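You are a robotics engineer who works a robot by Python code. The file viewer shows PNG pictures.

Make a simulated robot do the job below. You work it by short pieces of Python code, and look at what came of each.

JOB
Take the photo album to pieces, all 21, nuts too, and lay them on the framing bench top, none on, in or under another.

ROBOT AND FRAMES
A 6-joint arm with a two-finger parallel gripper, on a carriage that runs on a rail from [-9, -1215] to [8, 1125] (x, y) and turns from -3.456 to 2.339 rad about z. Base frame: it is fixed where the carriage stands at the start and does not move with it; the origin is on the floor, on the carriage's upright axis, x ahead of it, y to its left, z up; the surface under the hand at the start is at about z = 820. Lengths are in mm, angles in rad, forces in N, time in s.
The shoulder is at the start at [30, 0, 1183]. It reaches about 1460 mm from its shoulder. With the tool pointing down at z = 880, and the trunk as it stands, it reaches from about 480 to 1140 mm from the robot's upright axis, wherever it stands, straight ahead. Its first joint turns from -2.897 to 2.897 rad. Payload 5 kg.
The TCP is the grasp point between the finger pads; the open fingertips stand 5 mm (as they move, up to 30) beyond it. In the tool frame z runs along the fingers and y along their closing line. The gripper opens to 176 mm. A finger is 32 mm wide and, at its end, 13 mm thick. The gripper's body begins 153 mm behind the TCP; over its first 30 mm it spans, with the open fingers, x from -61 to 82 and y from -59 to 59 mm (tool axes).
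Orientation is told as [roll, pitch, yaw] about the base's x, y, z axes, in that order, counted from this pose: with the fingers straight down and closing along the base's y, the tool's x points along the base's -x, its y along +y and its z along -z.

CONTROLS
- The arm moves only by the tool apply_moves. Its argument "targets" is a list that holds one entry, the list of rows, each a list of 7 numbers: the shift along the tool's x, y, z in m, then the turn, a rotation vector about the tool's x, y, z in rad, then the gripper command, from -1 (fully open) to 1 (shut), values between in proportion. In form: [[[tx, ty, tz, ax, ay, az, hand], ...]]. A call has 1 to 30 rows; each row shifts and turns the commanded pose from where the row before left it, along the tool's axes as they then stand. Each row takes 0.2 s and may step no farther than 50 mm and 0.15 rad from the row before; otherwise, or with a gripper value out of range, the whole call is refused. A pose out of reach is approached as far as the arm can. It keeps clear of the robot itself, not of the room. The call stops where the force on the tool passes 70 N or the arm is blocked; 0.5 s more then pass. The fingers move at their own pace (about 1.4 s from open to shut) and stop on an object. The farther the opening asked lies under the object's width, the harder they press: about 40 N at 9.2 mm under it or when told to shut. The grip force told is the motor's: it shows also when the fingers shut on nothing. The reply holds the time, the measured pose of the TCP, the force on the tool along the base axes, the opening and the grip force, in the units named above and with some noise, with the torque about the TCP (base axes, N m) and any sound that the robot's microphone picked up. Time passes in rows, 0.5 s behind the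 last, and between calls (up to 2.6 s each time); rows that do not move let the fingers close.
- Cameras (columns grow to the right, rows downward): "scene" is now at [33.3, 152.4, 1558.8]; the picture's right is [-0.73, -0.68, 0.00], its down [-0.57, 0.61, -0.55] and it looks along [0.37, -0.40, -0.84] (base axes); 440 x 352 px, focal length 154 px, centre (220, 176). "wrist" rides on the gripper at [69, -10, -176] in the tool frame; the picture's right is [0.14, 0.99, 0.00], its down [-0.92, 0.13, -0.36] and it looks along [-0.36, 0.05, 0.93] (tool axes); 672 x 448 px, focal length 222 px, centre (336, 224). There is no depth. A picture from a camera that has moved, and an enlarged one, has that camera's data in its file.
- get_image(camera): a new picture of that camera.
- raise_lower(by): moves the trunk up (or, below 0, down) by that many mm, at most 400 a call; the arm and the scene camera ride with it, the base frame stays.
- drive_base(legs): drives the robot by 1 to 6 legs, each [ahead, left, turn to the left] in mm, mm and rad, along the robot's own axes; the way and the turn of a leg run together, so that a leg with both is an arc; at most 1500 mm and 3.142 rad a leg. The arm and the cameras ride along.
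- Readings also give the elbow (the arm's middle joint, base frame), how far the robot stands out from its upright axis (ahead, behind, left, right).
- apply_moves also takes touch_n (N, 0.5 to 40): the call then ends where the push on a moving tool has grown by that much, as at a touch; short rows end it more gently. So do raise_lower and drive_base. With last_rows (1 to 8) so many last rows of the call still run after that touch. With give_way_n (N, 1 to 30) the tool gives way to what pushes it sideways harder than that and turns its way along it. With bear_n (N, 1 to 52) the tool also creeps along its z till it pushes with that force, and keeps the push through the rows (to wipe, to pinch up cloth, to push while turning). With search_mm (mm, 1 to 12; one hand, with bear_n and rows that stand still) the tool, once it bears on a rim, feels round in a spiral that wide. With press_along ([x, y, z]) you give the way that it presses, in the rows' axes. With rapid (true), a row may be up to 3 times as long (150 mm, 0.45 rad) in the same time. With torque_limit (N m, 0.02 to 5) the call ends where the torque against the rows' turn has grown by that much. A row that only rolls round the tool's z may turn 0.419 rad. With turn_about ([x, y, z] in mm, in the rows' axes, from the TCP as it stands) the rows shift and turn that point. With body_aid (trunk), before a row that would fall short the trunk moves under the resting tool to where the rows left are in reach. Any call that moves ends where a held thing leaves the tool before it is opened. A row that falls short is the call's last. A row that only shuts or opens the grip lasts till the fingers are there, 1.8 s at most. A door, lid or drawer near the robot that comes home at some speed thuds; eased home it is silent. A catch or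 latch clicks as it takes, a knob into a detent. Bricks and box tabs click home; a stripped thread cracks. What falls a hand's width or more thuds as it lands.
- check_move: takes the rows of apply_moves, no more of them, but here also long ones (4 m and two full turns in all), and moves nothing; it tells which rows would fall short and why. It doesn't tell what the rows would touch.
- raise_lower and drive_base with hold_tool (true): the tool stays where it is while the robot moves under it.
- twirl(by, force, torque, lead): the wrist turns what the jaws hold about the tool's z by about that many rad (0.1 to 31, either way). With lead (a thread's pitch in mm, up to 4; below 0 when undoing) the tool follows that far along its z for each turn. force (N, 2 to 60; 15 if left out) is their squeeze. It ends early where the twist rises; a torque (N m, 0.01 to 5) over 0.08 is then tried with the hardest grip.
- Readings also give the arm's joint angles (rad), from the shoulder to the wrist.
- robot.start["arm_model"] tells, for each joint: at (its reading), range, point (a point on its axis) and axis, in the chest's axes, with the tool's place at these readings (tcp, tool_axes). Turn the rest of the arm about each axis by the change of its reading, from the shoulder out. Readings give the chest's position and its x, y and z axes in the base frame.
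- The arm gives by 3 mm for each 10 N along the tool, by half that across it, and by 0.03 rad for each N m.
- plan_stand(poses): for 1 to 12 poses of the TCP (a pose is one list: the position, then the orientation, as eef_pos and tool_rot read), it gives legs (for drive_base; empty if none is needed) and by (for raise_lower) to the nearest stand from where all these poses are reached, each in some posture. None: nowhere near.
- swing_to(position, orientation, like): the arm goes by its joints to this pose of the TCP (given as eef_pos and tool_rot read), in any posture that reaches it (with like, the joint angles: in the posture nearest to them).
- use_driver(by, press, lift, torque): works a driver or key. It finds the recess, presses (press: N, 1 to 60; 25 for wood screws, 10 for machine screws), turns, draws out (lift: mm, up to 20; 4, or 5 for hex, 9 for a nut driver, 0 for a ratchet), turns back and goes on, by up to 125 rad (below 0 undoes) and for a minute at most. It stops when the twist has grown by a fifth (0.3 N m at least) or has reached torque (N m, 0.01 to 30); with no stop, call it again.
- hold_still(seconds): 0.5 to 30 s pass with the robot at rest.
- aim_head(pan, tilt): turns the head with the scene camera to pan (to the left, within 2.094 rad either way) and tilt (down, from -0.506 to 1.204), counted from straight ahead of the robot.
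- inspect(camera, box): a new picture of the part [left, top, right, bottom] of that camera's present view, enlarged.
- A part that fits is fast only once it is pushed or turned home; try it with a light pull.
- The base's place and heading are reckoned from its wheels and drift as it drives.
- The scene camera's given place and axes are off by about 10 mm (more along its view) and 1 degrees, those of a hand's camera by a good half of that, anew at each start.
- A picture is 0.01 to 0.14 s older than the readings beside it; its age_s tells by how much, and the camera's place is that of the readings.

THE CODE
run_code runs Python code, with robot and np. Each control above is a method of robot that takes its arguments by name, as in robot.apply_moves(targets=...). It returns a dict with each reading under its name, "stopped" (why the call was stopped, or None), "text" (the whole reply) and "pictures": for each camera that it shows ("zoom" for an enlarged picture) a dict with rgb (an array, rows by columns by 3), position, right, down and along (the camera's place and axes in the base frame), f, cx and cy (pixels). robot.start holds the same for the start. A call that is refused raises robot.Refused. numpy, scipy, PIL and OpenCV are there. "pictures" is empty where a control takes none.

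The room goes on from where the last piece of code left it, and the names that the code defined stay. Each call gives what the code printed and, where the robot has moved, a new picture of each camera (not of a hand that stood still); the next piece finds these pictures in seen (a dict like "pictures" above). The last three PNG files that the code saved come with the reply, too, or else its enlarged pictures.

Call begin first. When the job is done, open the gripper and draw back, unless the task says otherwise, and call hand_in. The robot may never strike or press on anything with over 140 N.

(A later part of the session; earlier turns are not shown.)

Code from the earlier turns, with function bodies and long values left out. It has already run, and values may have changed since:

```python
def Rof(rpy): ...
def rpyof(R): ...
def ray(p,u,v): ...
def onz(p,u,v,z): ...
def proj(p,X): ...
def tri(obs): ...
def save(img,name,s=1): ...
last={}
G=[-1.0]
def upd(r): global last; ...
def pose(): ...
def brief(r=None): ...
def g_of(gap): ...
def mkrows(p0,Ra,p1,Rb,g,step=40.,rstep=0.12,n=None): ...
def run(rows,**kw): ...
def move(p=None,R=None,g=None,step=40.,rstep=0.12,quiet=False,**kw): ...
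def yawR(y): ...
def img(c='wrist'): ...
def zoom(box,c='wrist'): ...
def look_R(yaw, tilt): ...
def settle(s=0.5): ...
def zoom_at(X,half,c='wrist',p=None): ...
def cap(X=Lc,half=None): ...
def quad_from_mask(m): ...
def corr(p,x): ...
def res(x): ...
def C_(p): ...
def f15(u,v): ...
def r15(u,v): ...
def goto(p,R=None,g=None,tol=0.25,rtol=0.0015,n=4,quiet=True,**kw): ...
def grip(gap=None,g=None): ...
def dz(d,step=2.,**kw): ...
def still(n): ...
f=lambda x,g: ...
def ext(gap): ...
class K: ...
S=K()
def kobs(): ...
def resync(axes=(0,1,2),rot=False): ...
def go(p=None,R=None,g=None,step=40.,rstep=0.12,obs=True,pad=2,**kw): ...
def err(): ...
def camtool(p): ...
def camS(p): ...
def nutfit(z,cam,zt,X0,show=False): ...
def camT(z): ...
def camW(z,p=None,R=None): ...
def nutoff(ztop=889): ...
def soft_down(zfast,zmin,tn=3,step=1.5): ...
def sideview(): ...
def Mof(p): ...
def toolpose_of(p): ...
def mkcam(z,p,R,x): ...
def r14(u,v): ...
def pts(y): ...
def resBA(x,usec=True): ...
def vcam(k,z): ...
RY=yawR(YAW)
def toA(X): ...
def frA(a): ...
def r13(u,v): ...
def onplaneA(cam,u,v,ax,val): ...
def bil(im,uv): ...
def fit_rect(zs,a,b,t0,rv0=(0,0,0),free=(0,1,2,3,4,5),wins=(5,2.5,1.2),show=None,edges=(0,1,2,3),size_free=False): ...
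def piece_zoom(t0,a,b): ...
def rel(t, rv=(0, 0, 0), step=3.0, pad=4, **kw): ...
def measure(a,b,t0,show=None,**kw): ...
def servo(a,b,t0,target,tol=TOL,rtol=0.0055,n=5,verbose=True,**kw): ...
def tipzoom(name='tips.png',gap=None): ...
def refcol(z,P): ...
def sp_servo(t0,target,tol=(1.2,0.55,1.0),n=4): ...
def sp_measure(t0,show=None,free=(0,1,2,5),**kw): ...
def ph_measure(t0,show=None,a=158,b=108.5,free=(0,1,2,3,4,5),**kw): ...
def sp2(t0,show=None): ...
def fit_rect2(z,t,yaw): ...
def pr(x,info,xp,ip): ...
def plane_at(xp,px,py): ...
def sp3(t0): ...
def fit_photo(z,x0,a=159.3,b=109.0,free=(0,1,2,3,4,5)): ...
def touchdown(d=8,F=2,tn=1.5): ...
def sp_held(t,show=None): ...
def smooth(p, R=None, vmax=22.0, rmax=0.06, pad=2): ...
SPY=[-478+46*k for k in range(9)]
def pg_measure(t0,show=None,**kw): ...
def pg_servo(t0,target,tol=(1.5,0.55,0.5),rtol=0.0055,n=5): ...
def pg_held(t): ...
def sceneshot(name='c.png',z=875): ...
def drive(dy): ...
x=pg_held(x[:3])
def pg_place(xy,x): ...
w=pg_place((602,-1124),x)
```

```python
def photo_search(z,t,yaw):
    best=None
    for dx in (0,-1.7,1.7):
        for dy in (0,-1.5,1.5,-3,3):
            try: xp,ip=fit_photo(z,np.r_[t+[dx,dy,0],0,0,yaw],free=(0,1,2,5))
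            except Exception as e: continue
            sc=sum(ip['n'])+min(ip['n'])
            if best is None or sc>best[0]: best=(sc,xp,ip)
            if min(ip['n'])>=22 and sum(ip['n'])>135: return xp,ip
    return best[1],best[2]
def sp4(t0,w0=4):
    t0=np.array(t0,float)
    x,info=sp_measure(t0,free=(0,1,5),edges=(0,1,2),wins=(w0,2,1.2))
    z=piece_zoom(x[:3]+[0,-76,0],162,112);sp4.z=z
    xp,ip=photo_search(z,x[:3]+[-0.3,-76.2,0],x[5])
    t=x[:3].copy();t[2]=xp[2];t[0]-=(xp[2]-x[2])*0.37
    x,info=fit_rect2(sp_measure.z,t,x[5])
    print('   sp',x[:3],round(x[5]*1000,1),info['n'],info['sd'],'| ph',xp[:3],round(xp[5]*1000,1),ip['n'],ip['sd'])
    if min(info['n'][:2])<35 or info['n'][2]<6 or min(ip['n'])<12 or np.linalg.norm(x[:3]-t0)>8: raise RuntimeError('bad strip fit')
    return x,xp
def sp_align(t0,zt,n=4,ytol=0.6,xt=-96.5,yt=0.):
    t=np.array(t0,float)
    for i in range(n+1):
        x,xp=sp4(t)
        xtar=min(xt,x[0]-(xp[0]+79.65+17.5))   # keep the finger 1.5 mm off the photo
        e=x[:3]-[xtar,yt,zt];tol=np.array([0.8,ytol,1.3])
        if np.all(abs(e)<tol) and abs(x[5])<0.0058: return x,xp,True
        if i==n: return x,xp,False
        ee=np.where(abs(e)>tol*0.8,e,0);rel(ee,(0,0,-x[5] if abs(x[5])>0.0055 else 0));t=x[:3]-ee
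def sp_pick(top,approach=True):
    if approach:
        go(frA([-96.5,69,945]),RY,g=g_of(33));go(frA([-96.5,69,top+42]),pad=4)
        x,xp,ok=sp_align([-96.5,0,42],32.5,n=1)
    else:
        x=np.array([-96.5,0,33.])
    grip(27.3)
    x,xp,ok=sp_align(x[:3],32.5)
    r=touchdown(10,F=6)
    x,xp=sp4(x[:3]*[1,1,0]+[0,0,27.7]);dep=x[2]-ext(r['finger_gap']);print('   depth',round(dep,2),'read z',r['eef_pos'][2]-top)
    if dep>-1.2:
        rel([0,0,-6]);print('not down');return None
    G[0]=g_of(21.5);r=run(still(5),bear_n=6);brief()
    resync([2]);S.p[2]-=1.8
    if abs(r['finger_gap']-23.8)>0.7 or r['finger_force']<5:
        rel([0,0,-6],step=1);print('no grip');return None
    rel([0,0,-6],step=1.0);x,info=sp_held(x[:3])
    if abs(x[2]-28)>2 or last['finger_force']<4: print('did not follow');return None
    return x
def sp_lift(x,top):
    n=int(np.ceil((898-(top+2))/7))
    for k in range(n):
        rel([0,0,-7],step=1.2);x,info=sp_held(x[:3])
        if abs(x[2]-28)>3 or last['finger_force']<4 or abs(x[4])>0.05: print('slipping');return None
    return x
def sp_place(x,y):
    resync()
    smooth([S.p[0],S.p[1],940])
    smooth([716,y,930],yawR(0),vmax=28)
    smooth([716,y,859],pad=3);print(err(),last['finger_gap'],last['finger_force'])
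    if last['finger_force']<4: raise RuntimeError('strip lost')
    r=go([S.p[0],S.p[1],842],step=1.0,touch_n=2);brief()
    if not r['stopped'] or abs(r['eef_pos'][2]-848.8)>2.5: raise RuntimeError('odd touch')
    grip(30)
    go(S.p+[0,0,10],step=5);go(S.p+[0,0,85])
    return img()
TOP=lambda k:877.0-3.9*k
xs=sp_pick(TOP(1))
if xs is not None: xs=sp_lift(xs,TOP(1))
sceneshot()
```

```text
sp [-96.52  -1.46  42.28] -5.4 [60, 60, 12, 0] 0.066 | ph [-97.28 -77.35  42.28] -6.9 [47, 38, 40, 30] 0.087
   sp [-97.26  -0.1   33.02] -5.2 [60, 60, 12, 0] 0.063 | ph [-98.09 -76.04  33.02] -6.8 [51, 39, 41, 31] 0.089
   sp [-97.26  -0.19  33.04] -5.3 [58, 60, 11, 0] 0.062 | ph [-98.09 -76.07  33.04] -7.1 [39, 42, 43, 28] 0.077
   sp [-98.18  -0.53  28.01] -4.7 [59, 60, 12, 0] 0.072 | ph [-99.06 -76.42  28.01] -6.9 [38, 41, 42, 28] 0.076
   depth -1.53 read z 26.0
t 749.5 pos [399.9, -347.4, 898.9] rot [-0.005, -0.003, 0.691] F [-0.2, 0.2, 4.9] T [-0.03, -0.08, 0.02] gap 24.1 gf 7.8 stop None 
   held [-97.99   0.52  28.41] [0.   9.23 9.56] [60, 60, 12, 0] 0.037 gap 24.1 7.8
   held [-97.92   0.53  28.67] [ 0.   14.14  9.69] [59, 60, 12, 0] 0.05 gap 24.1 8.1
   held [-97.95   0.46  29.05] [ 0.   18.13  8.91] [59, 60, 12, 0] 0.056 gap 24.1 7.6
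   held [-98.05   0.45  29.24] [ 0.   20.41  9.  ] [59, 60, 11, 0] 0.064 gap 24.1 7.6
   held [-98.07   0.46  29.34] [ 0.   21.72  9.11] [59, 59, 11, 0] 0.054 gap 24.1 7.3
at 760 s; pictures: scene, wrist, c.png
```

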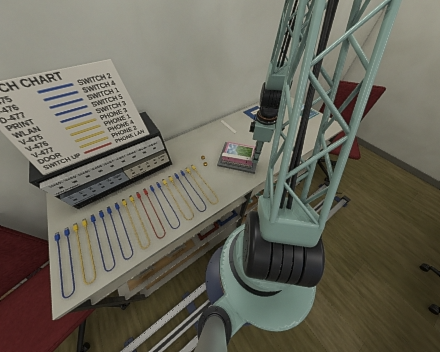

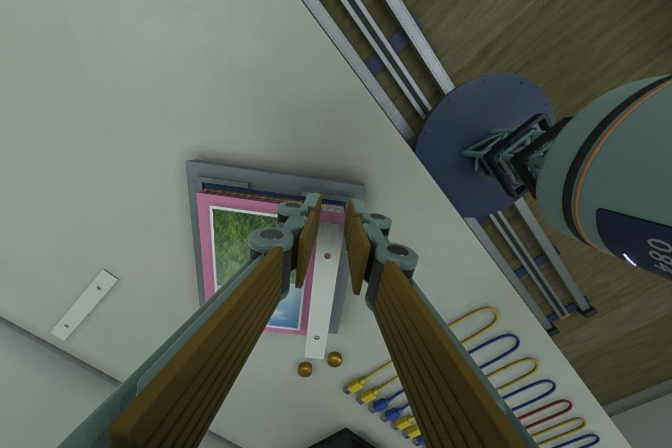

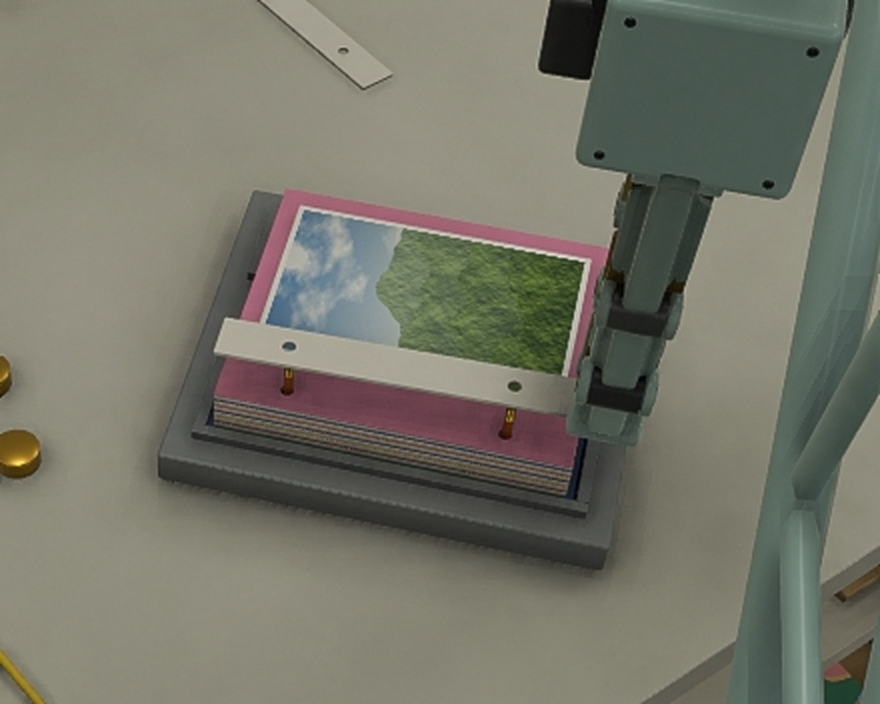

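```python
w=sp_place(xs,SPY[1]);save(w['rgb'],'a.png')
def pg_pick(top,zt=10.0):
    # top: height of the leaf's top face
    go([S.p[0],S.p[1],max(S.p[2],945)],pad=0)
    go(frA([0,3,945]),RY,g=g_of(165));go(frA([0,3,top+26]),pad=4)
    x,ok=pg_servo([0,0,26],[0,-0.3,15],tol=(1.5,0.7,1.5),n=3)
    grip(162)
    x,ok=pg_servo(x[:3],[0,-0.3,zt],n=7)
    if not ok: print('not settled');return None
    grip(152.5);settle();x=pg_held(x[:3])
    if abs(last['finger_gap']-156)>1 or last['finger_force']<7 or abs(last['force'][2])>3.5: print('no grip');return None
    rel([0,0,-6],step=1.0);x=pg_held(x[:3])
    if abs(x[2]-zt)>1.2: print('did not follow');return None
    return x
def pg_lift(x,top):
    d=899-(top+6)
    r=rel([0,0,-d],step=2.0,touch_n=4)
    if r['stopped']: print('snag');brief();return None
    x=pg_held(x[:3])
    if abs(x[2]-10)>1.3 or abs(x[3:5]).max()>0.03: print('slipping');return None
    resync();return x
PT=lambda k:TOP(k)-2.4
xp_=pg_pick(PT(1))
if xp_ is not None: xp_=pg_lift(xp_,PT(1))
sceneshot()
```

```text
(array([-0.4 , -0.49, -0.25]), array([ 1.12, -1.22,  0.38])) 24.1 7.6
t 769.4 pos [714.7, -433.0, 849.2] rot [0.003, -0.002, 0.001] F [0.9, 0.1, 0.4] T [0.01, 0.0, 0.0] gap 24.1 gf 7.3 stop stopped in row 12: the force on the tool changed by as much as was asked; the commanded pose now lies on the row's line, as far along as the tool got 
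   pg [-1.12 -1.07 25.22] [-2.05 -5.88  3.34] 179.36 [59, 60, 60, 60] 0.062
   pg [-0.7   0.87 15.44] [-1.72 -5.98  3.23] 179.36 [56, 60, 60, 60] 0.069
   pg [-0.95 -0.1  15.45] [-1.57 -6.23  3.14] 179.33 [56, 60, 60, 60] 0.066
   pg [-0.96 -0.09 15.51] [-1.33 -5.81  3.23] 179.38 [56, 60, 60, 60] 0.068
   pg [-1.01 -0.43 10.12] [-1.44 -5.89  3.18] 179.34 [56, 60, 60, 60] 0.071
   held [-1.07 -0.21 10.13] [-0.48 -5.67  2.24] [56, 60, 60, 60] gap 156.0 11.6 F [-0.8, 0.1, -0.1]
   held [-1.14 -0.21 10.17] [-0.55 -5.16  2.44] [60, 60, 60, 60] gap 156.0 11.9 F [0.0, 0.6, 0.1]
   held [-1.27 -0.25 10.39] [-0.85 -3.84  2.08] [60, 60, 60, 60] gap 156.0 11.4 F [-0.4, -0.5, -0.8]
at 788 s; pictures: scene, wrist, a.png, c.png
```

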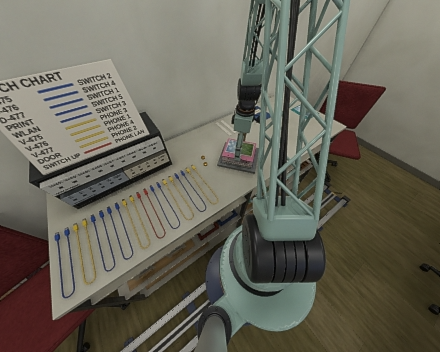

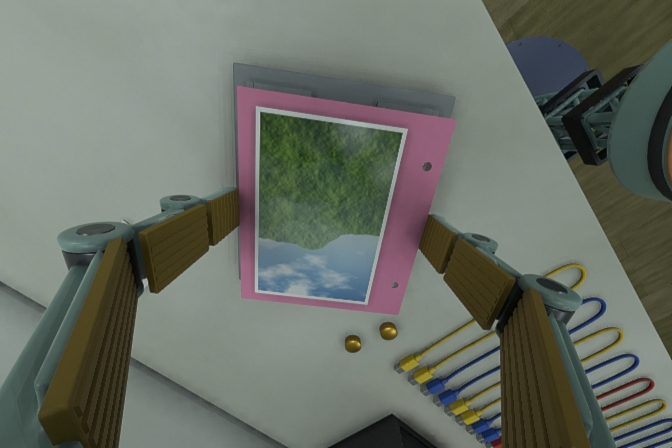

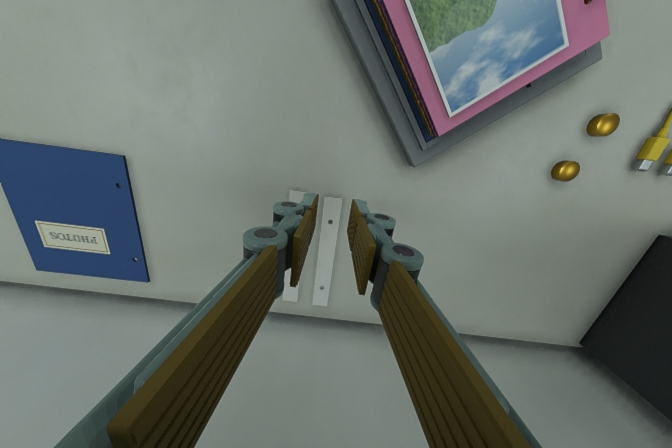

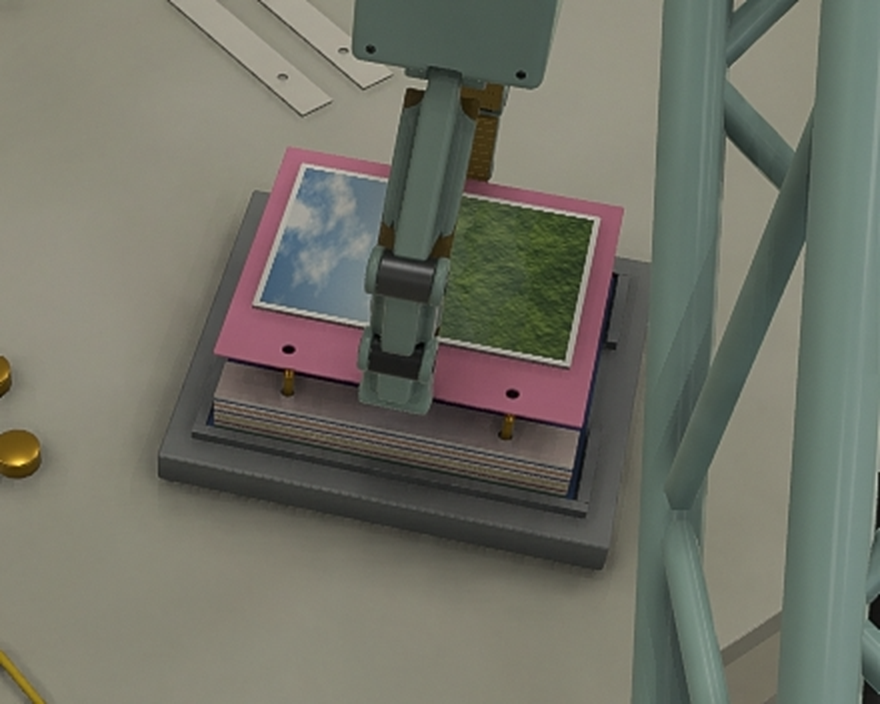

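```python
def far_place(xy,x):
    smooth([S.p[0],S.p[1],935])
    smooth([600,-620,940],yawR(0),vmax=28)
    drive(-270)
    w=pg_place(xy,x)
    go([600,-800,950],yawR(0.2));drive(270)
    return w
w=far_place((802,-960),xp_);save(w['rgb'],'a.png')
import inspect as _i
def sp_pick(top,approach=True):
    if approach:
        go(frA([-96.5,69,945]),RY,g=g_of(33));go(frA([-96.5,69,top+42]),pad=4)
        x,xp,ok=sp_align([-96.5,0,42],32.5,n=1,xt=-95.7)
    else:
        x=np.array([-96.5,0,33.])
    grip(27.3)
    for att in range(3):
        x,xp,ok=sp_align(x[:3],31.5,xt=-95.7)
        r=touchdown(10,F=6)
        x,xp=sp4(x[:3]*[1,1,0]+[0,0,27.7]);dep=x[2]-ext(r['finger_gap']);print('   depth',round(dep,2),'read z',r['eef_pos'][2]-top)
        if dep<-1.2 and x[0]>-97.9: break
        rel([0,0,-6]);x[2]+=4.2;print('again')
    else: return None
    G[0]=g_of(21.5);r=run(still(5),bear_n=6);brief()
    resync([2]);S.p[2]-=1.8
    if abs(r['finger_gap']-23.8)>0.7 or r['finger_force']<5:
        rel([0,0,-6],step=1);print('no grip');return None
    rel([0,0,-6],step=1.0);x,info=sp_held(x[:3])
    if abs(x[2]-28)>2 or last['finger_force']<4: print('did not follow');return None
    return x
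def sp_align(t0,zt,n=4,ytol=0.6,xt=-96.5,yt=0.):
    t=np.array(t0,float)
    for i in range(n+1):
        x,xp=sp4(t)
        xtar=min(xt,x[0]-(xp[0]+79.65+16.6))   # keep the finger off the photo
        e=x[:3]-[xtar,yt,zt];tol=np.array([0.8,ytol,1.3])
        if np.all(abs(e)<tol) and abs(x[5])<0.0058: return x,xp,True
        if i==n: return x,xp,False
        ee=np.where(abs(e)>tol*0.8,e,0);rel(ee,(0,0,-x[5] if abs(x[5])>0.0055 else 0));t=x[:3]-ee
xs=sp_pick(TOP(2))
if xs is not None: xs=sp_lift(xs,TOP(2))
sceneshot()
```

```text
base [-4.7, -272.2, -0.002] None
(array([-0.33, -0.33, -0.1 ]), array([ 0.74, -0.  , -0.98]))
   held [-1.34 -0.25 10.45] [ 0.07 -4.61  2.24] [60, 60, 60, 60] gap 156.0 11.6 F [-0.4, -0.3, -1.0]
t 803.4 pos [802.5, -959.0, 833.4] rot [0.001, 0.0, -0.004] F [0.3, 0.3, -0.5] T [-0.04, 0.01, -0.01] gap 156.0 gf 11.4 stop stopped in row 15: the force on the tool changed by as much as was asked; the commanded pose now lies on the row's line, as far along as the tool got 
   held [-0.93 -0.56 12.05] [-1.18  1.07  0.65] [60, 60, 60, 60] gap 161.3 0.1 F [-0.4, 0.5, 0.3]
base [0.7, -4.1, 0.001] None
   sp [-99.28  -1.35  41.84] -3.7 [60, 60, 12, 0] 0.033 | ph [-99.52 -77.25  41.84] -9.4 [31, 39, 42, 30] 0.147
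   sp [-94.44   1.85  32.23] -3.6 [60, 60, 12, 0] 0.036 | ph [-94.77 -74.22  32.23] -8.0 [38, 39, 38, 32] 0.132
   sp [-94.3    1.81  31.95] -3.7 [56, 60, 10, 0] 0.036 | ph [-94.64 -74.09  31.95] -9.5 [29, 40, 41, 28] 0.152
   sp [-95.76   0.18  31.95] -3.7 [57, 60, 12, 0] 0.033 | ph [-96.1  -75.71  31.95] -9.4 [30, 43, 42, 28] 0.162
   sp [-96.03   0.67  26.52] 0.0 [60, 60, 11, 0] 0.042 | ph [-96.6  -74.75  26.52] -12.2 [21, 34, 43, 29] 0.136
   depth -2.98 read z 26.299999999999955
t 822.9 pos [401.7, -347.4, 895.6] rot [-0.001, 0.002, 0.691] F [-0.5, 1.6, 5.2] T [0.02, -0.05, 0.0] gap 23.9 gf 8.7 stop None 
   held [-96.11   0.25  26.87] [ 0.   -3.53  7.24] [60, 60, 12, 0] 0.067 gap 23.9 8.0
   held [-96.11   0.17  26.92] [ 0.   -2.43  6.52] [60, 59, 12, 0] 0.077 gap 23.9 8.6
   held [-96.     0.17  26.9 ] [0.   0.9  6.35] [58, 57, 12, 0] 0.078 gap 23.9 8.3
   held [-96.02   0.17  27.04] [0.   3.25 6.42] [58, 58, 11, 0] 0.089 gap 23.9 8.0
   held [-95.99   0.2   27.39] [0.   9.29 7.04] [58, 59, 11, 0] 0.091 gap 23.9 8.3
at 834 s; pictures: scene, wrist, a.png, c.png
```

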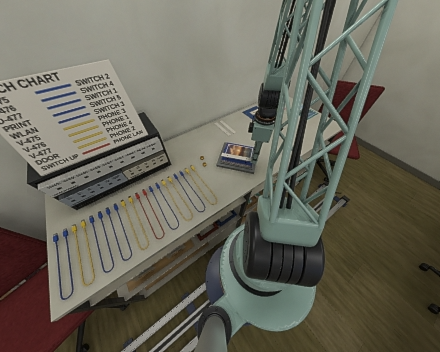

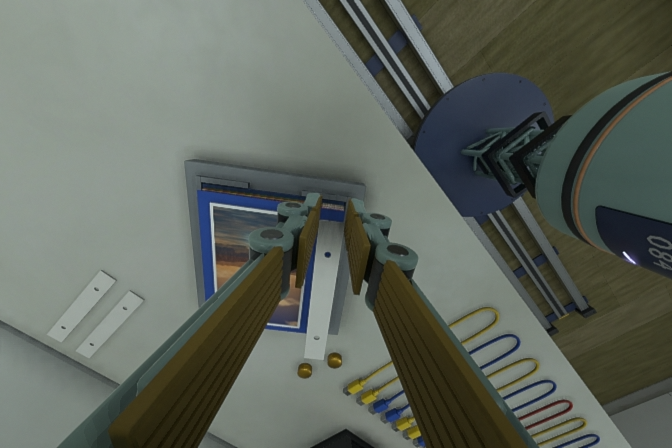

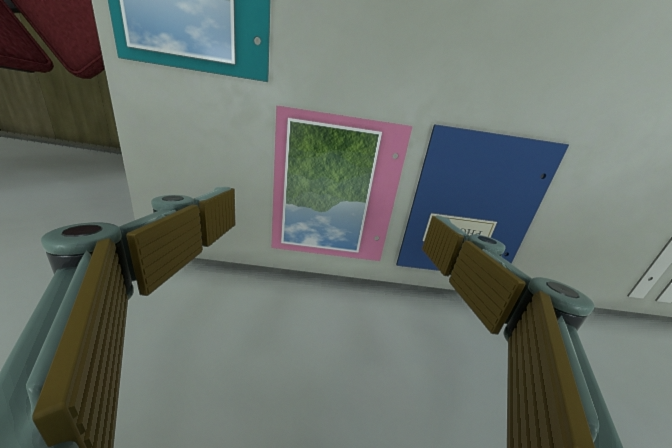

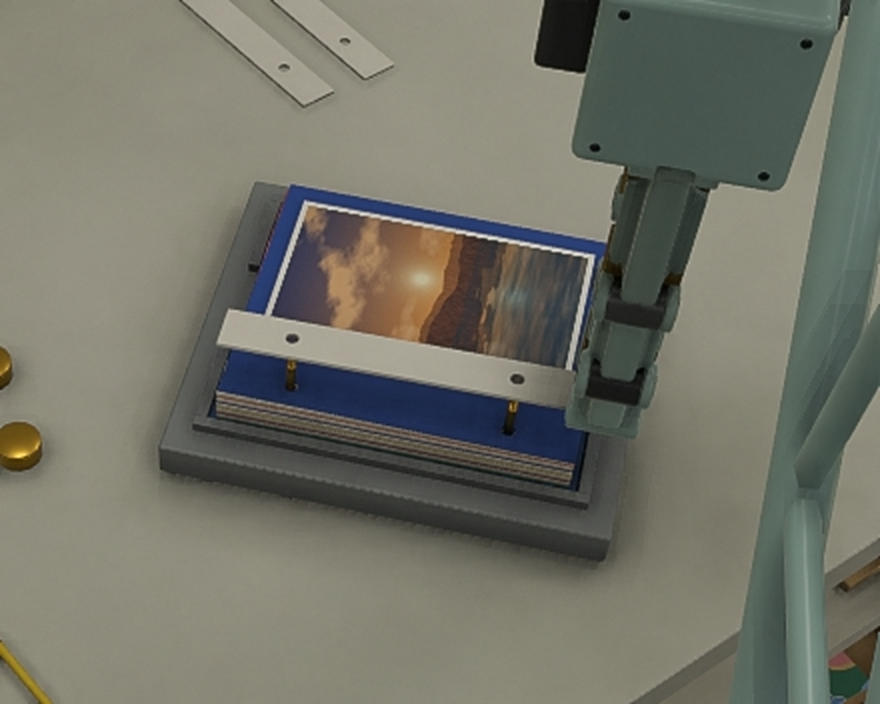

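```python
w=sp_place(xs,SPY[2]);save(w['rgb'],'a.png')
xp_=pg_pick(PT(2))
if xp_ is not None: xp_=pg_lift(xp_,PT(2))
sceneshot()
```

```text
(array([0.44, 0.89, 0.35]), array([ 1.87, -0.75, -0.75])) 23.9 8.7
t 842.9 pos [716.4, -384.9, 849.3] rot [0.005, -0.002, -0.002] F [0.1, 0.7, 0.3] T [-0.01, -0.01, -0.01] gap 23.9 gf 7.8 stop stopped in row 13: the force on the tool changed by as much as was asked; the commanded pose now lies on the row's line, as far along as the tool got 
   pg [-0.72  1.03 26.5 ] [ 1.02 -1.56 -8.57] 179.97 [53, 60, 60, 60] 0.077
   pg [-1.23 -1.1  14.73] [ 0.55 -2.37 -0.17] 179.89 [52, 60, 60, 60] 0.081
   pg [-0.02 -0.41 14.75] [-0.05 -2.51 -0.37] 179.85 [52, 60, 53, 60] 0.077
   pg [-0.06 -0.41 14.77] [ 0.03 -2.37 -0.33] 179.86 [52, 60, 53, 60] 0.083
   pg [ 0.02 -0.13  9.7 ] [ 0.32 -2.19 -0.28] 179.88 [52, 60, 47, 60] 0.08
   held [ 0.06 -0.25  9.74] [-1.94 -2.4  -0.57] [52, 60, 49, 60] gap 156.0 10.8 F [-0.1, 0.2, 0.6]
   held [ 0.2  -0.22  9.75] [-2.52 -2.43 -0.77] [56, 60, 46, 60] gap 156.0 10.5 F [-0.1, 0.3, -0.5]
   held [ 0.05 -0.26  9.92] [-2.43 -2.47 -0.55] [58, 60, 60, 60] gap 156.0 10.3 F [0.4, 0.7, 0.5]
at 861 s; pictures: scene, wrist, a.png, c.png
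```

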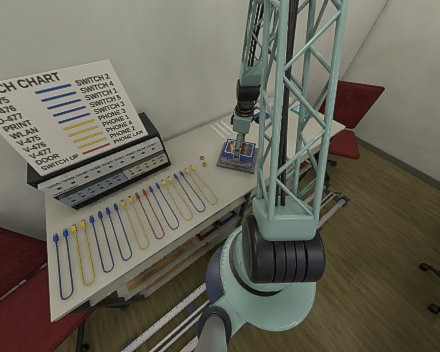

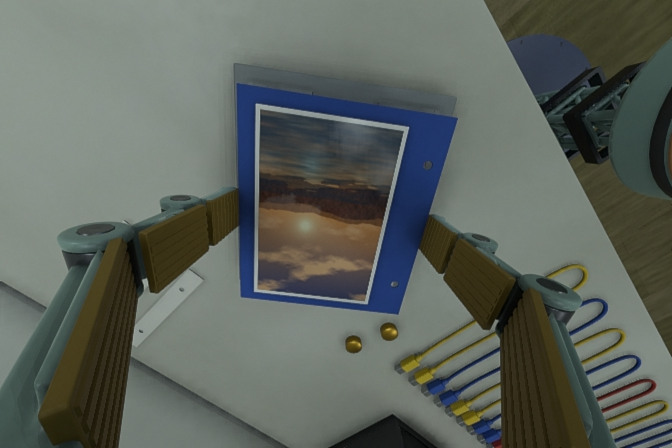

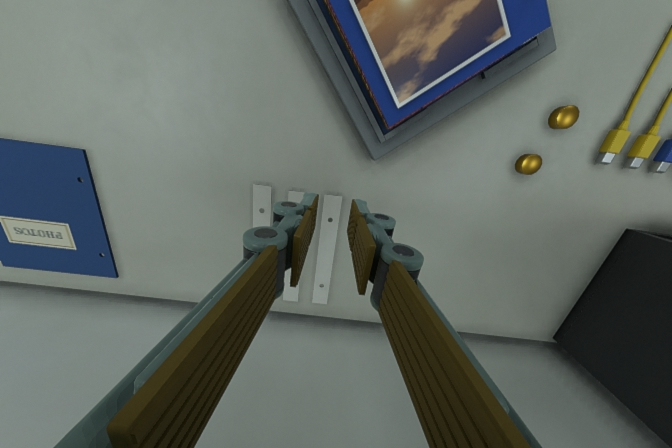

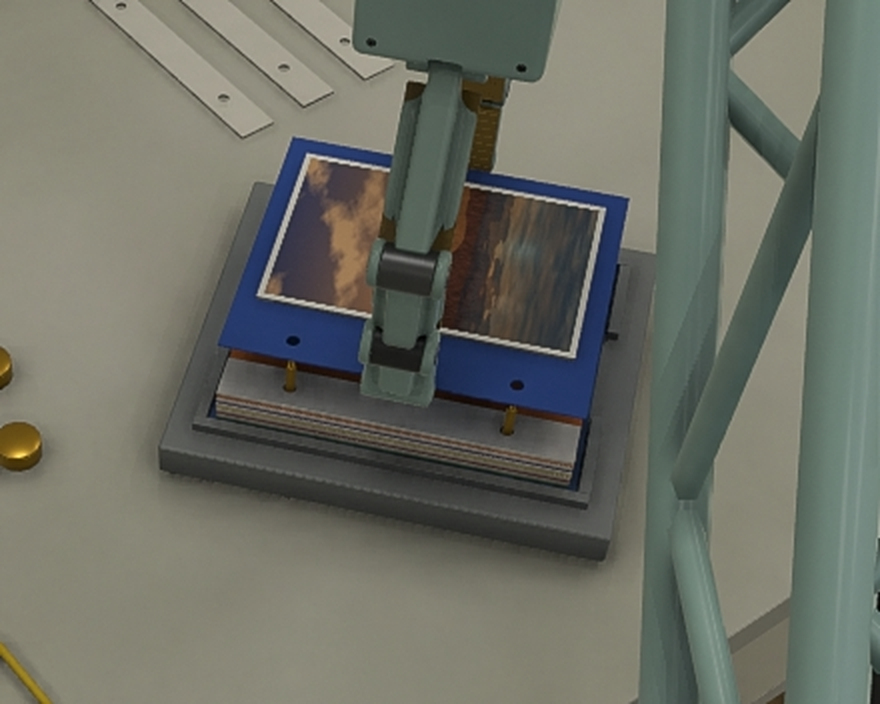

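```python
w=far_place((400,-1124),xp_);save(w['rgb'],'a.png')
xs=sp_pick(TOP(3))
if xs is not None: xs=sp_lift(xs,TOP(3))
sceneshot()
```

```text
base [-5.1, -272.0, 0.003] None
(array([ 0.43, -0.19, -0.19]), array([-1.35,  0.3 ,  0.74]))
   held [-0.06 -0.28  9.98] [-1.72 -2.42 -0.6 ] [60, 60, 60, 60] gap 156.0 10.3 F [-0.6, 0.0, -0.3]
t 877.7 pos [401.2, -1124.9, 833.3] rot [-0.001, 0.0, 0.003] F [0.2, 0.4, 1.2] T [0.04, 0.0, 0.02] gap 156.0 gf 9.8 stop stopped in row 15: the force on the tool changed by as much as was asked; the commanded pose now lies on the row's line, as far along as the tool got 
   held [-0.13 -0.14 12.59] [ 0.43  1.97 -1.16] [60, 60, 60, 60] gap 161.3 0.1 F [0.9, 0.1, 0.1]
base [-0.9, 3.6, 0.002] None
   sp [-96.86  -1.55  42.37] -1.7 [60, 60, 12, 0] 0.047 | ph [-97.55 -77.38  42.37] -2.9 [40, 40, 40, 30] 0.135
   sp [-96.5   -0.52  32.92] -1.8 [60, 60, 12, 0] 0.047 | ph [-97.21 -76.35  32.92] -3.3 [41, 38, 40, 32] 0.145
   sp [-96.45  -0.54  32.9 ] -1.7 [60, 60, 12, 0] 0.049 | ph [-97.17 -76.34  32.9 ] -3.3 [35, 41, 43, 28] 0.133
   sp [-96.19   0.41  31.92] -1.7 [59, 60, 12, 0] 0.043 | ph [-96.94 -75.39  31.92] -3.4 [37, 42, 42, 29] 0.139
   sp [-96.83   0.79  27.38] -0.1 [60, 60, 12, 0] 0.039 | ph [-97.59 -74.99  27.38] -2.3 [33, 39, 42, 29] 0.135
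   depth -2.2 read z 27.0
t 898.0 pos [401.4, -349.9, 892.2] rot [-0.002, 0.0, 0.689] F [-1.4, 0.7, 5.8] T [-0.03, -0.15, -0.01] gap 24.2 gf 10.0 stop None 
   held [-96.65   0.97  26.63] [ 0.   -5.59 15.19] [60, 60, 12, 0] 0.054 gap 23.8 10.0
   held [-96.63   0.76  27.05] [ 0.   -2.59 13.13] [60, 60, 12, 0] 0.069 gap 23.8 10.2
   held [-96.67   0.76  27.15] [ 0.   -1.98 13.13] [60, 60, 12, 0] 0.082 gap 23.8 9.4
   held [-96.57   0.68  27.47] [ 0.    5.36 12.21] [58, 60, 12, 0] 0.082 gap 23.8 9.7
   held [-96.48   0.67  27.67] [ 0.   10.96 12.39] [58, 60, 12, 0] 0.08 gap 23.8 10.0
   held [-96.46   0.7   27.98] [ 0.   16.05 12.93] [58, 59, 12, 0] 0.075 gap 23.8 10.3
at 912 s; pictures: scene, wrist, a.png, c.png
```

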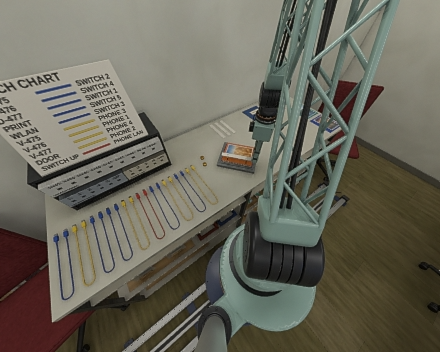

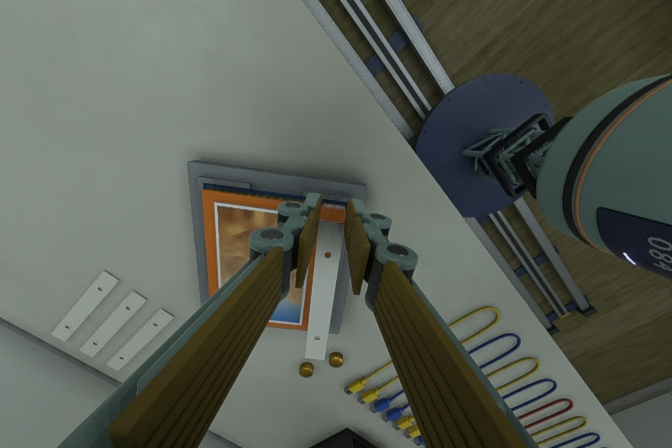

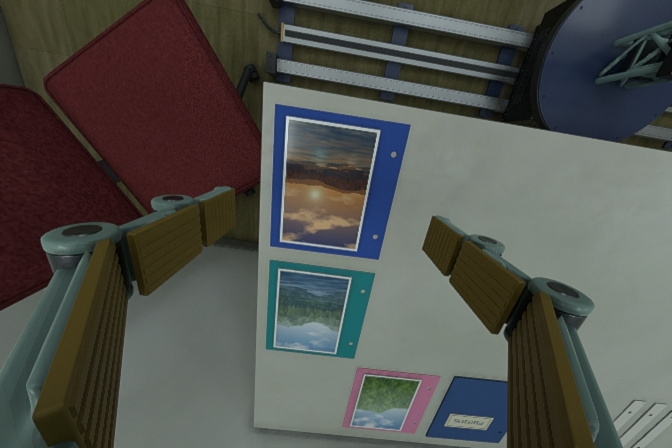

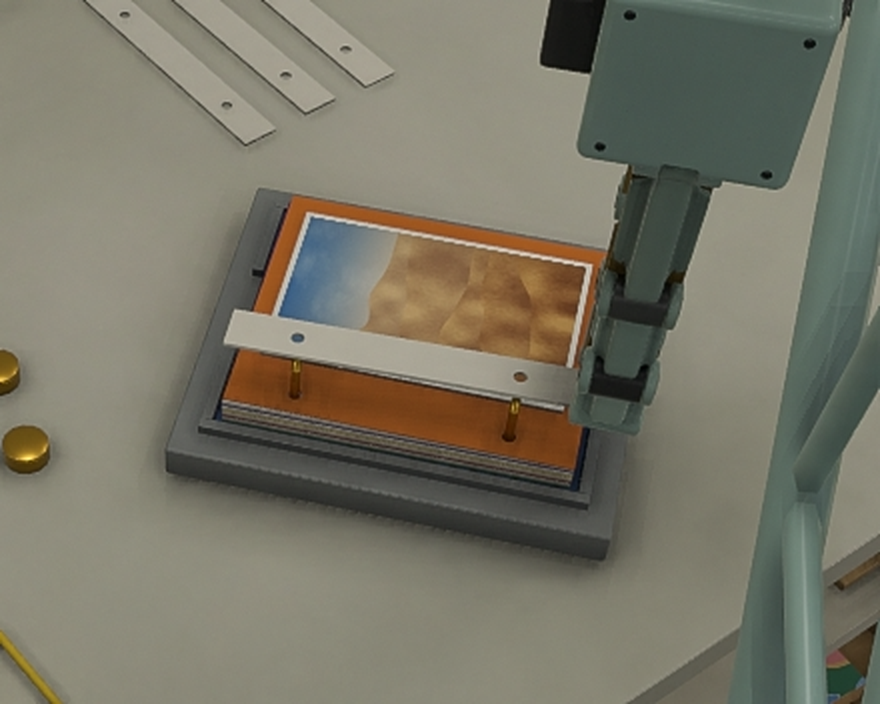

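```python
w=sp_place(xs,SPY[3]);save(w['rgb'],'a.png')
xp_=pg_pick(PT(3))
if xp_ is not None: xp_=pg_lift(xp_,PT(3))
sceneshot()
```

```text
(array([-0.35, -0.4 , -0.69]), array([2.24, 0.  , 1.59])) 23.8 10.1
t 920.8 pos [715.2, -341.5, 849.3] rot [0.006, 0.0, 0.003] F [-0.2, 0.2, 0.4] T [0.0, 0.02, 0.0] gap 23.8 gf 10.2 stop stopped in row 12: the force on the tool changed by as much as was asked; the commanded pose now lies on the row's line, as far along as the tool got 
   pg [-0.36  0.24 26.07] [-1.1  -0.9  -2.18] 179.75 [54, 60, 60, 60] 0.086
   pg [-0.17  0.31 16.25] [-2.48 -2.49 -2.98] 179.82 [54, 60, 60, 60] 0.085
   pg [-0.13  0.36 16.28] [-2.23 -2.34 -2.88] 179.8 [54, 60, 60, 60] 0.085
   pg [-0.35 -0.44  9.18] [-2.56 -3.21 -3.15] 179.78 [55, 60, 60, 60] 0.084
   pg [-0.4  -0.47 10.21] [-2.45 -2.8  -3.25] 179.8 [54, 60, 60, 60] 0.085
   held [-0.37 -0.29 10.21] [-0.24 -2.25 -2.69] [55, 60, 60, 60] gap 156.0 12.6 F [-0.3, 0.9, -0.4]
   held [-0.28 -0.16 10.28] [-3.06 -3.36 -2.87] [56, 60, 60, 60] gap 156.0 12.9 F [0.8, -0.1, -0.7]
   held [-0.43 -0.28 10.66] [ 0.11 -2.69 -2.44] [60, 60, 60, 60] gap 156.0 12.9 F [0.1, -0.7, -0.9]
at 941 s; pictures: scene, wrist, a.png, c.png
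```

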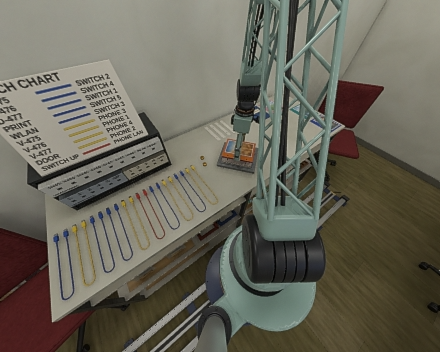

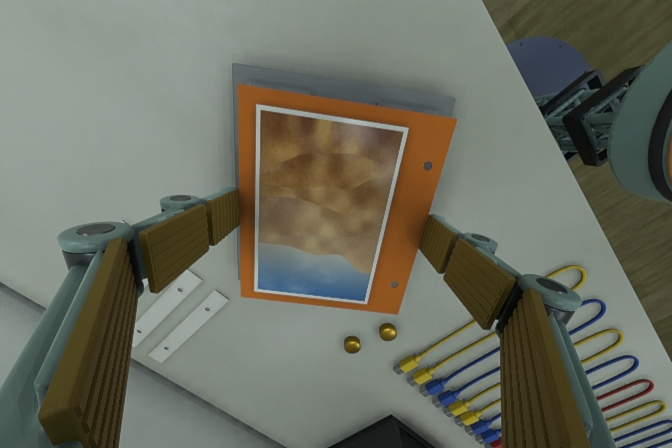

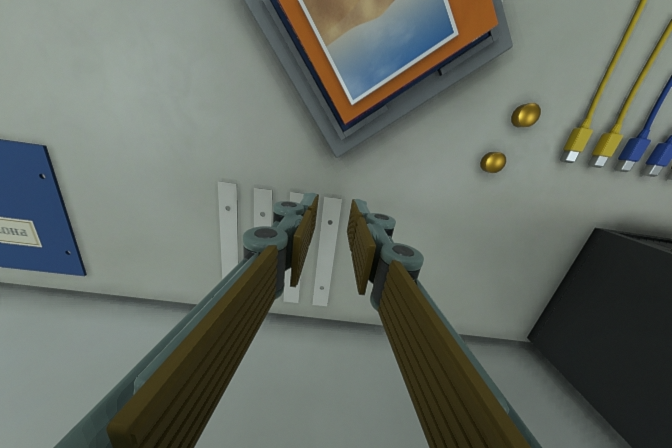

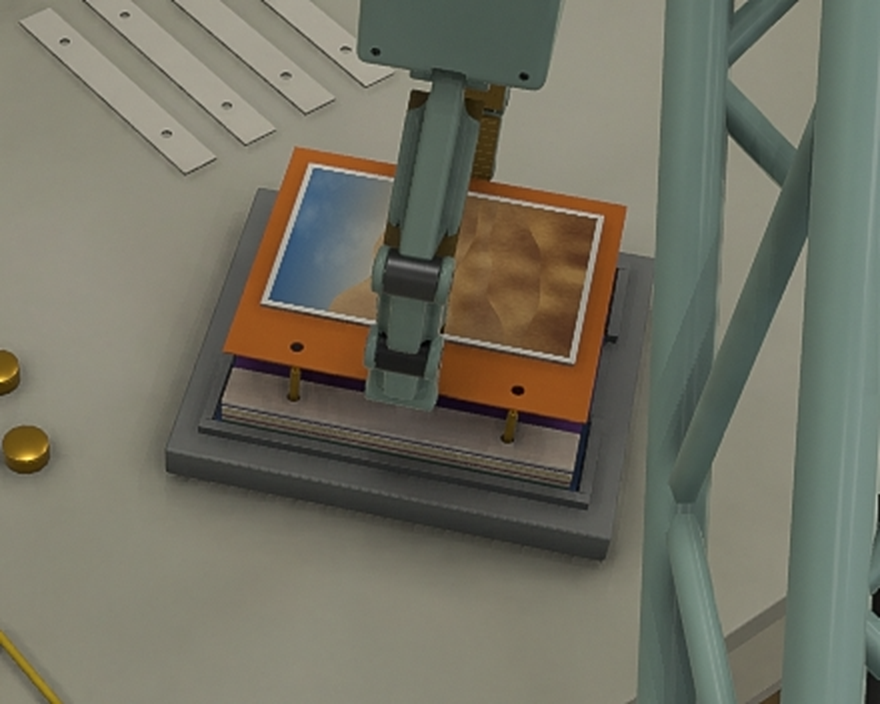

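```python
def near_place(xy,x):
    smooth([S.p[0],S.p[1],935])
    smooth([600,-620,935],yawR(0.2),vmax=28,pad=0)
    w=pg_place(xy,x)
    go([560,-600,950],yawR(0.3),pad=0)
    return w
w=near_place((602,-944),xp_);save(w['rgb'],'a.png')
xs=sp_pick(TOP(4))
if xs is not None: xs=sp_lift(xs,TOP(4))
sceneshot()
```

```text
(array([-0.1 ,  1.1 , -0.25]), array([-0.16, -2.07, -0.69]))
   held [-0.49 -0.25 10.67] [ 0.62 -3.19 -2.49] [50, 52, 60, 60] gap 156.0 12.8 F [0.8, 0.1, 0.7]
t 954.2 pos [601.2, -943.4, 832.7] rot [0.001, -0.006, -0.003] F [0.1, 0.0, 0.0] T [0.02, 0.02, 0.0] gap 156.0 gf 12.8 stop stopped in row 15: the force on the tool changed by as much as was asked; the commanded pose now lies on the row's line, as far along as the tool got 
   held [-0.54 -0.17 12.54] [-0.49  6.95 -2.36] [60, 60, 60, 60] gap 162.4 0.2 F [-0.2, -0.1, -0.8]
   sp [-93.72  -0.5   43.58] -0.3 [60, 60, 10, 0] 0.026 | ph [-95.85 -76.79  43.58] 0.2 [47, 40, 3, 2] 0.06
Traceback (most recent call last):
  File "code62", line 9, in <module>
    xs=sp_pick(TOP(4))
  File "code58", line 14, in sp_pick
    x,xp,ok=sp_align([-96.5,0,42],32.5,n=1,xt=-95.7)
            ~~~~~~~~^^^^^^^^^^^^^^^^^^^^^^^^^^^^^^^^
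  File "code58", line 35, in sp_align
    x,xp=sp4(t)
         ~~~^^^
  File "code56", line 20, in sp4
    if min(info['n'][:2])<35 or info['n'][2]<6 or min(ip['n'])<12 or np.linalg.norm(x[:3]-t0)>8: raise RuntimeError('bad strip fit')
                                                                                                 ^^^^^^^^^^^^^^^^^^^^^^^^^^^^^^^^^^^
RuntimeError: bad strip fit
at 963 s; pictures: scene, wrist, a.png
```

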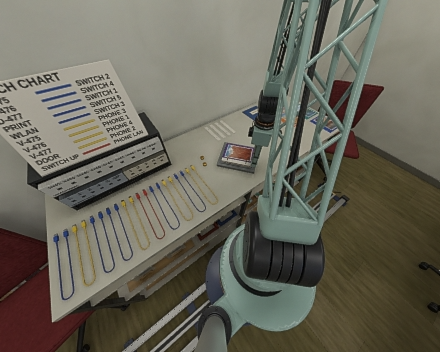

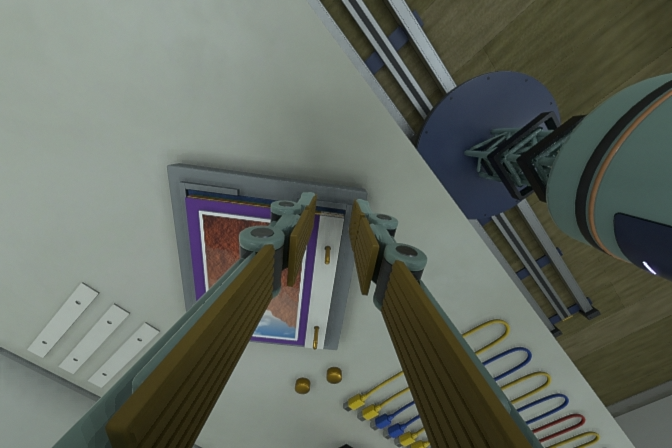

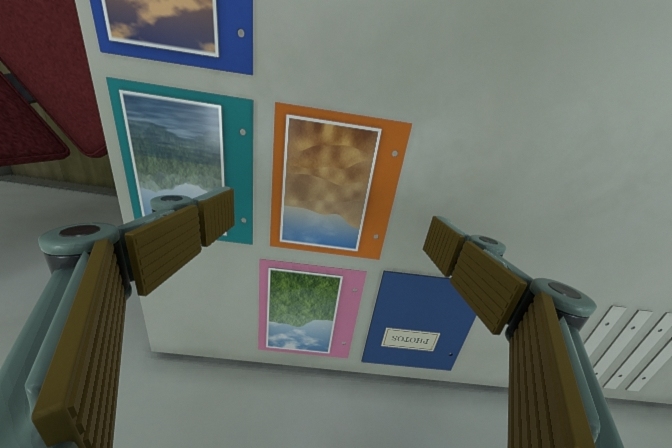

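```python
x,info=sp_measure([-96.5,0,42],free=(0,1,5),edges=(0,1,2),wins=(4,2,1.2),show='b.png');print(x,info,last['eef_pos'],TOP(4))
save(zoom([278,170,390,245])['rgb'],'a.png',1.5)
for dx in (-99,-98,-97,-96):
    xp,ip=fit_photo(sp4.z,np.r_[dx,-76.5,42.5,0,0,0],free=(0,1,2,5));print(xp[:3],ip)
```

```text
[-97.74  -0.54  42.     0.     0.    -0.   179.6   24.1 ] {'n': [60, 60, 12, 0], 'tot': 132, 'sd': 0.044} [398.9, -347.8, 904.7] 861.4
[-98.91 -76.73  43.34] {'n': [49, 38, 40, 31], 'tot': 164, 'sd': 0.08}
[-98.91 -76.73  43.34] {'n': [49, 38, 40, 31], 'tot': 164, 'sd': 0.081}
[-98.91 -76.73  43.35] {'n': [49, 38, 40, 31], 'tot': 165, 'sd': 0.08}
[-98.96 -76.81  43.65] {'n': [48, 39, 40, 31], 'tot': 162, 'sd': 0.041}
at 963 s; pictures: b.png, a.png
```

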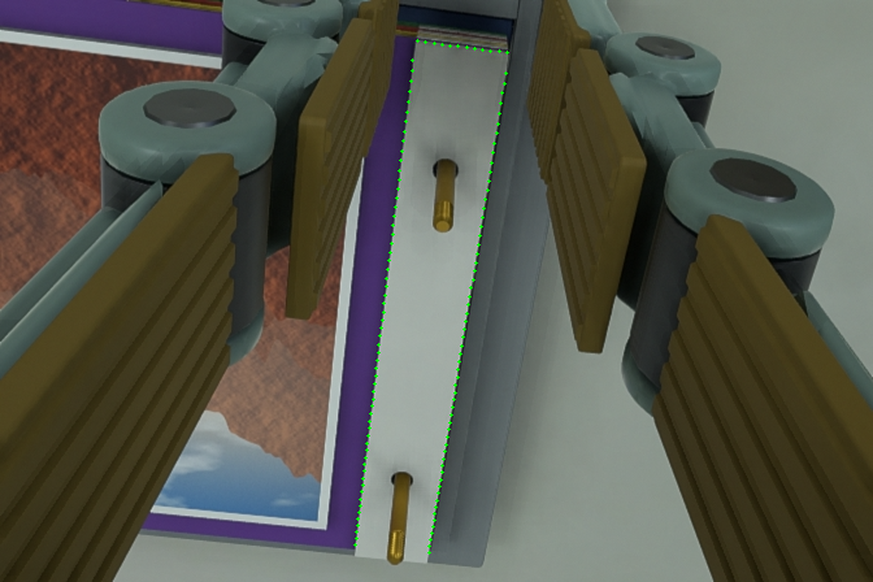

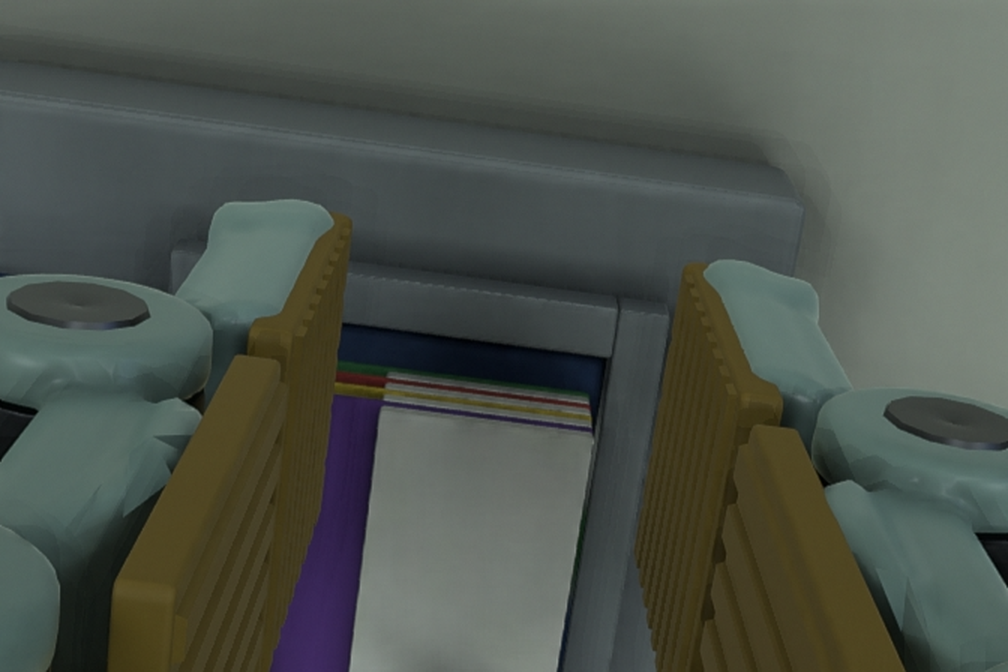

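```python
def photo_search(z,t,yaw):
    best=None
    for dx in (0,-1.7,1.7,-3.4,3.4):
        for dy in (0,-1.5,1.5):
            try: xp,ip=fit_photo(z,np.r_[t+[dx,dy,0],0,0,yaw],free=(0,1,2,5))
            except Exception as e: continue
            sc=sum(ip['n'])+min(ip['n'])
            if best is None or sc>best[0]: best=(sc,xp,ip)
            if min(ip['n'])>=22 and sum(ip['n'])>130: return xp,ip
    return best[1],best[2]
def sp4(t0,w0=4):
    t0=np.array(t0,float)
    x,info=sp_measure(t0,free=(1,5),edges=(0,1),wins=(w0,2,1.2))
    z=piece_zoom(x[:3]+[0,-76,0],162,112);sp4.z=z
    xp,ip=photo_search(z,x[:3]+[-0.6,-76.2,0],x[5])
    t=x[:3].copy();t[2]=xp[2];t[0]=xp[0]+0.3
    x,info=fit_rect2(sp_measure.z,t,x[5])
    print('   sp',x[:3],round(x[5]*1000,1),info['n'],info['sd'],'| ph',xp[:3],round(xp[5]*1000,1),ip['n'],ip['sd'])
    if min(info['n'][:2])<35 or info['n'][2]<6 or min(ip['n'])<12 or np.linalg.norm(x[:3]-t0)>8: raise RuntimeError('bad strip fit')
    return x,xp
def sp_held(t,show=None):
    x,info=sp_measure(t,free=(0,1,2,4,5),edges=(0,1,2),wins=(2,1.5,1.2),show=show);print('   held',x[:3],x[3:6]*1000,info['n'],info['sd'],'gap',last['finger_gap'],last['finger_force']);return x,info
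xs=sp_pick(TOP(4))
if xs is not None: xs=sp_lift(xs,TOP(4))
sceneshot()
```

```text
sp [-96.65  -1.19  41.81] -0.3 [60, 60, 12, 0] 0.03 | ph [-97.37 -77.43  41.81] -0.7 [47, 40, 40, 30] 0.091
   sp [-96.17   0.65  33.57] -0.3 [60, 60, 12, 0] 0.034 | ph [-96.92 -75.57  33.57] -1.0 [51, 38, 41, 32] 0.096
   sp [-96.1    0.66  33.54] -0.4 [59, 60, 12, 0] 0.035 | ph [-96.87 -75.53  33.54] -1.1 [40, 41, 43, 28] 0.086
   sp [-96.33  -0.17  31.2 ] -0.3 [60, 60, 12, 0] 0.035 | ph [-97.08 -76.37  31.2 ] -1.1 [38, 41, 45, 28] 0.088
   sp [-95.74  -0.68  27.39] -0.8 [60, 60, 12, 0] 0.037 | ph [-96.37 -76.84  27.39] -2.4 [36, 42, 45, 28] 0.088
   depth -2.17 read z 25.800000000000068
t 974.0 pos [400.5, -347.8, 886.2] rot [0.002, -0.002, 0.686] F [-0.3, -0.8, 6.1] T [-0.01, -0.11, 0.01] gap 24.1 gf 9.8 stop None 
   held [-95.68  -0.26  27.23] [ 0.   -1.6   0.98] [60, 60, 12, 0] 0.048 gap 24.1 10.0
   held [-95.5   -0.26  26.89] [ 0.   -0.38  1.03] [59, 59, 12, 0] 0.065 gap 24.1 10.0
   held [-95.52  -0.27  27.01] [0.   1.72 1.13] [59, 60, 11, 0] 0.086 gap 24.1 10.0
   held [-95.5   -0.27  27.11] [0.   4.43 1.25] [59, 60, 11, 0] 0.088 gap 24.1 9.9
   held [-95.45  -0.25  27.41] [0.   9.97 1.76] [58, 60, 11, 0] 0.082 gap 24.1 9.7
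   held [-95.38  -0.25  27.64] [ 0.   14.23  2.03] [59, 60, 11, 0] 0.087 gap 24.1 9.6
at 987 s; pictures: scene, wrist, c.png
```

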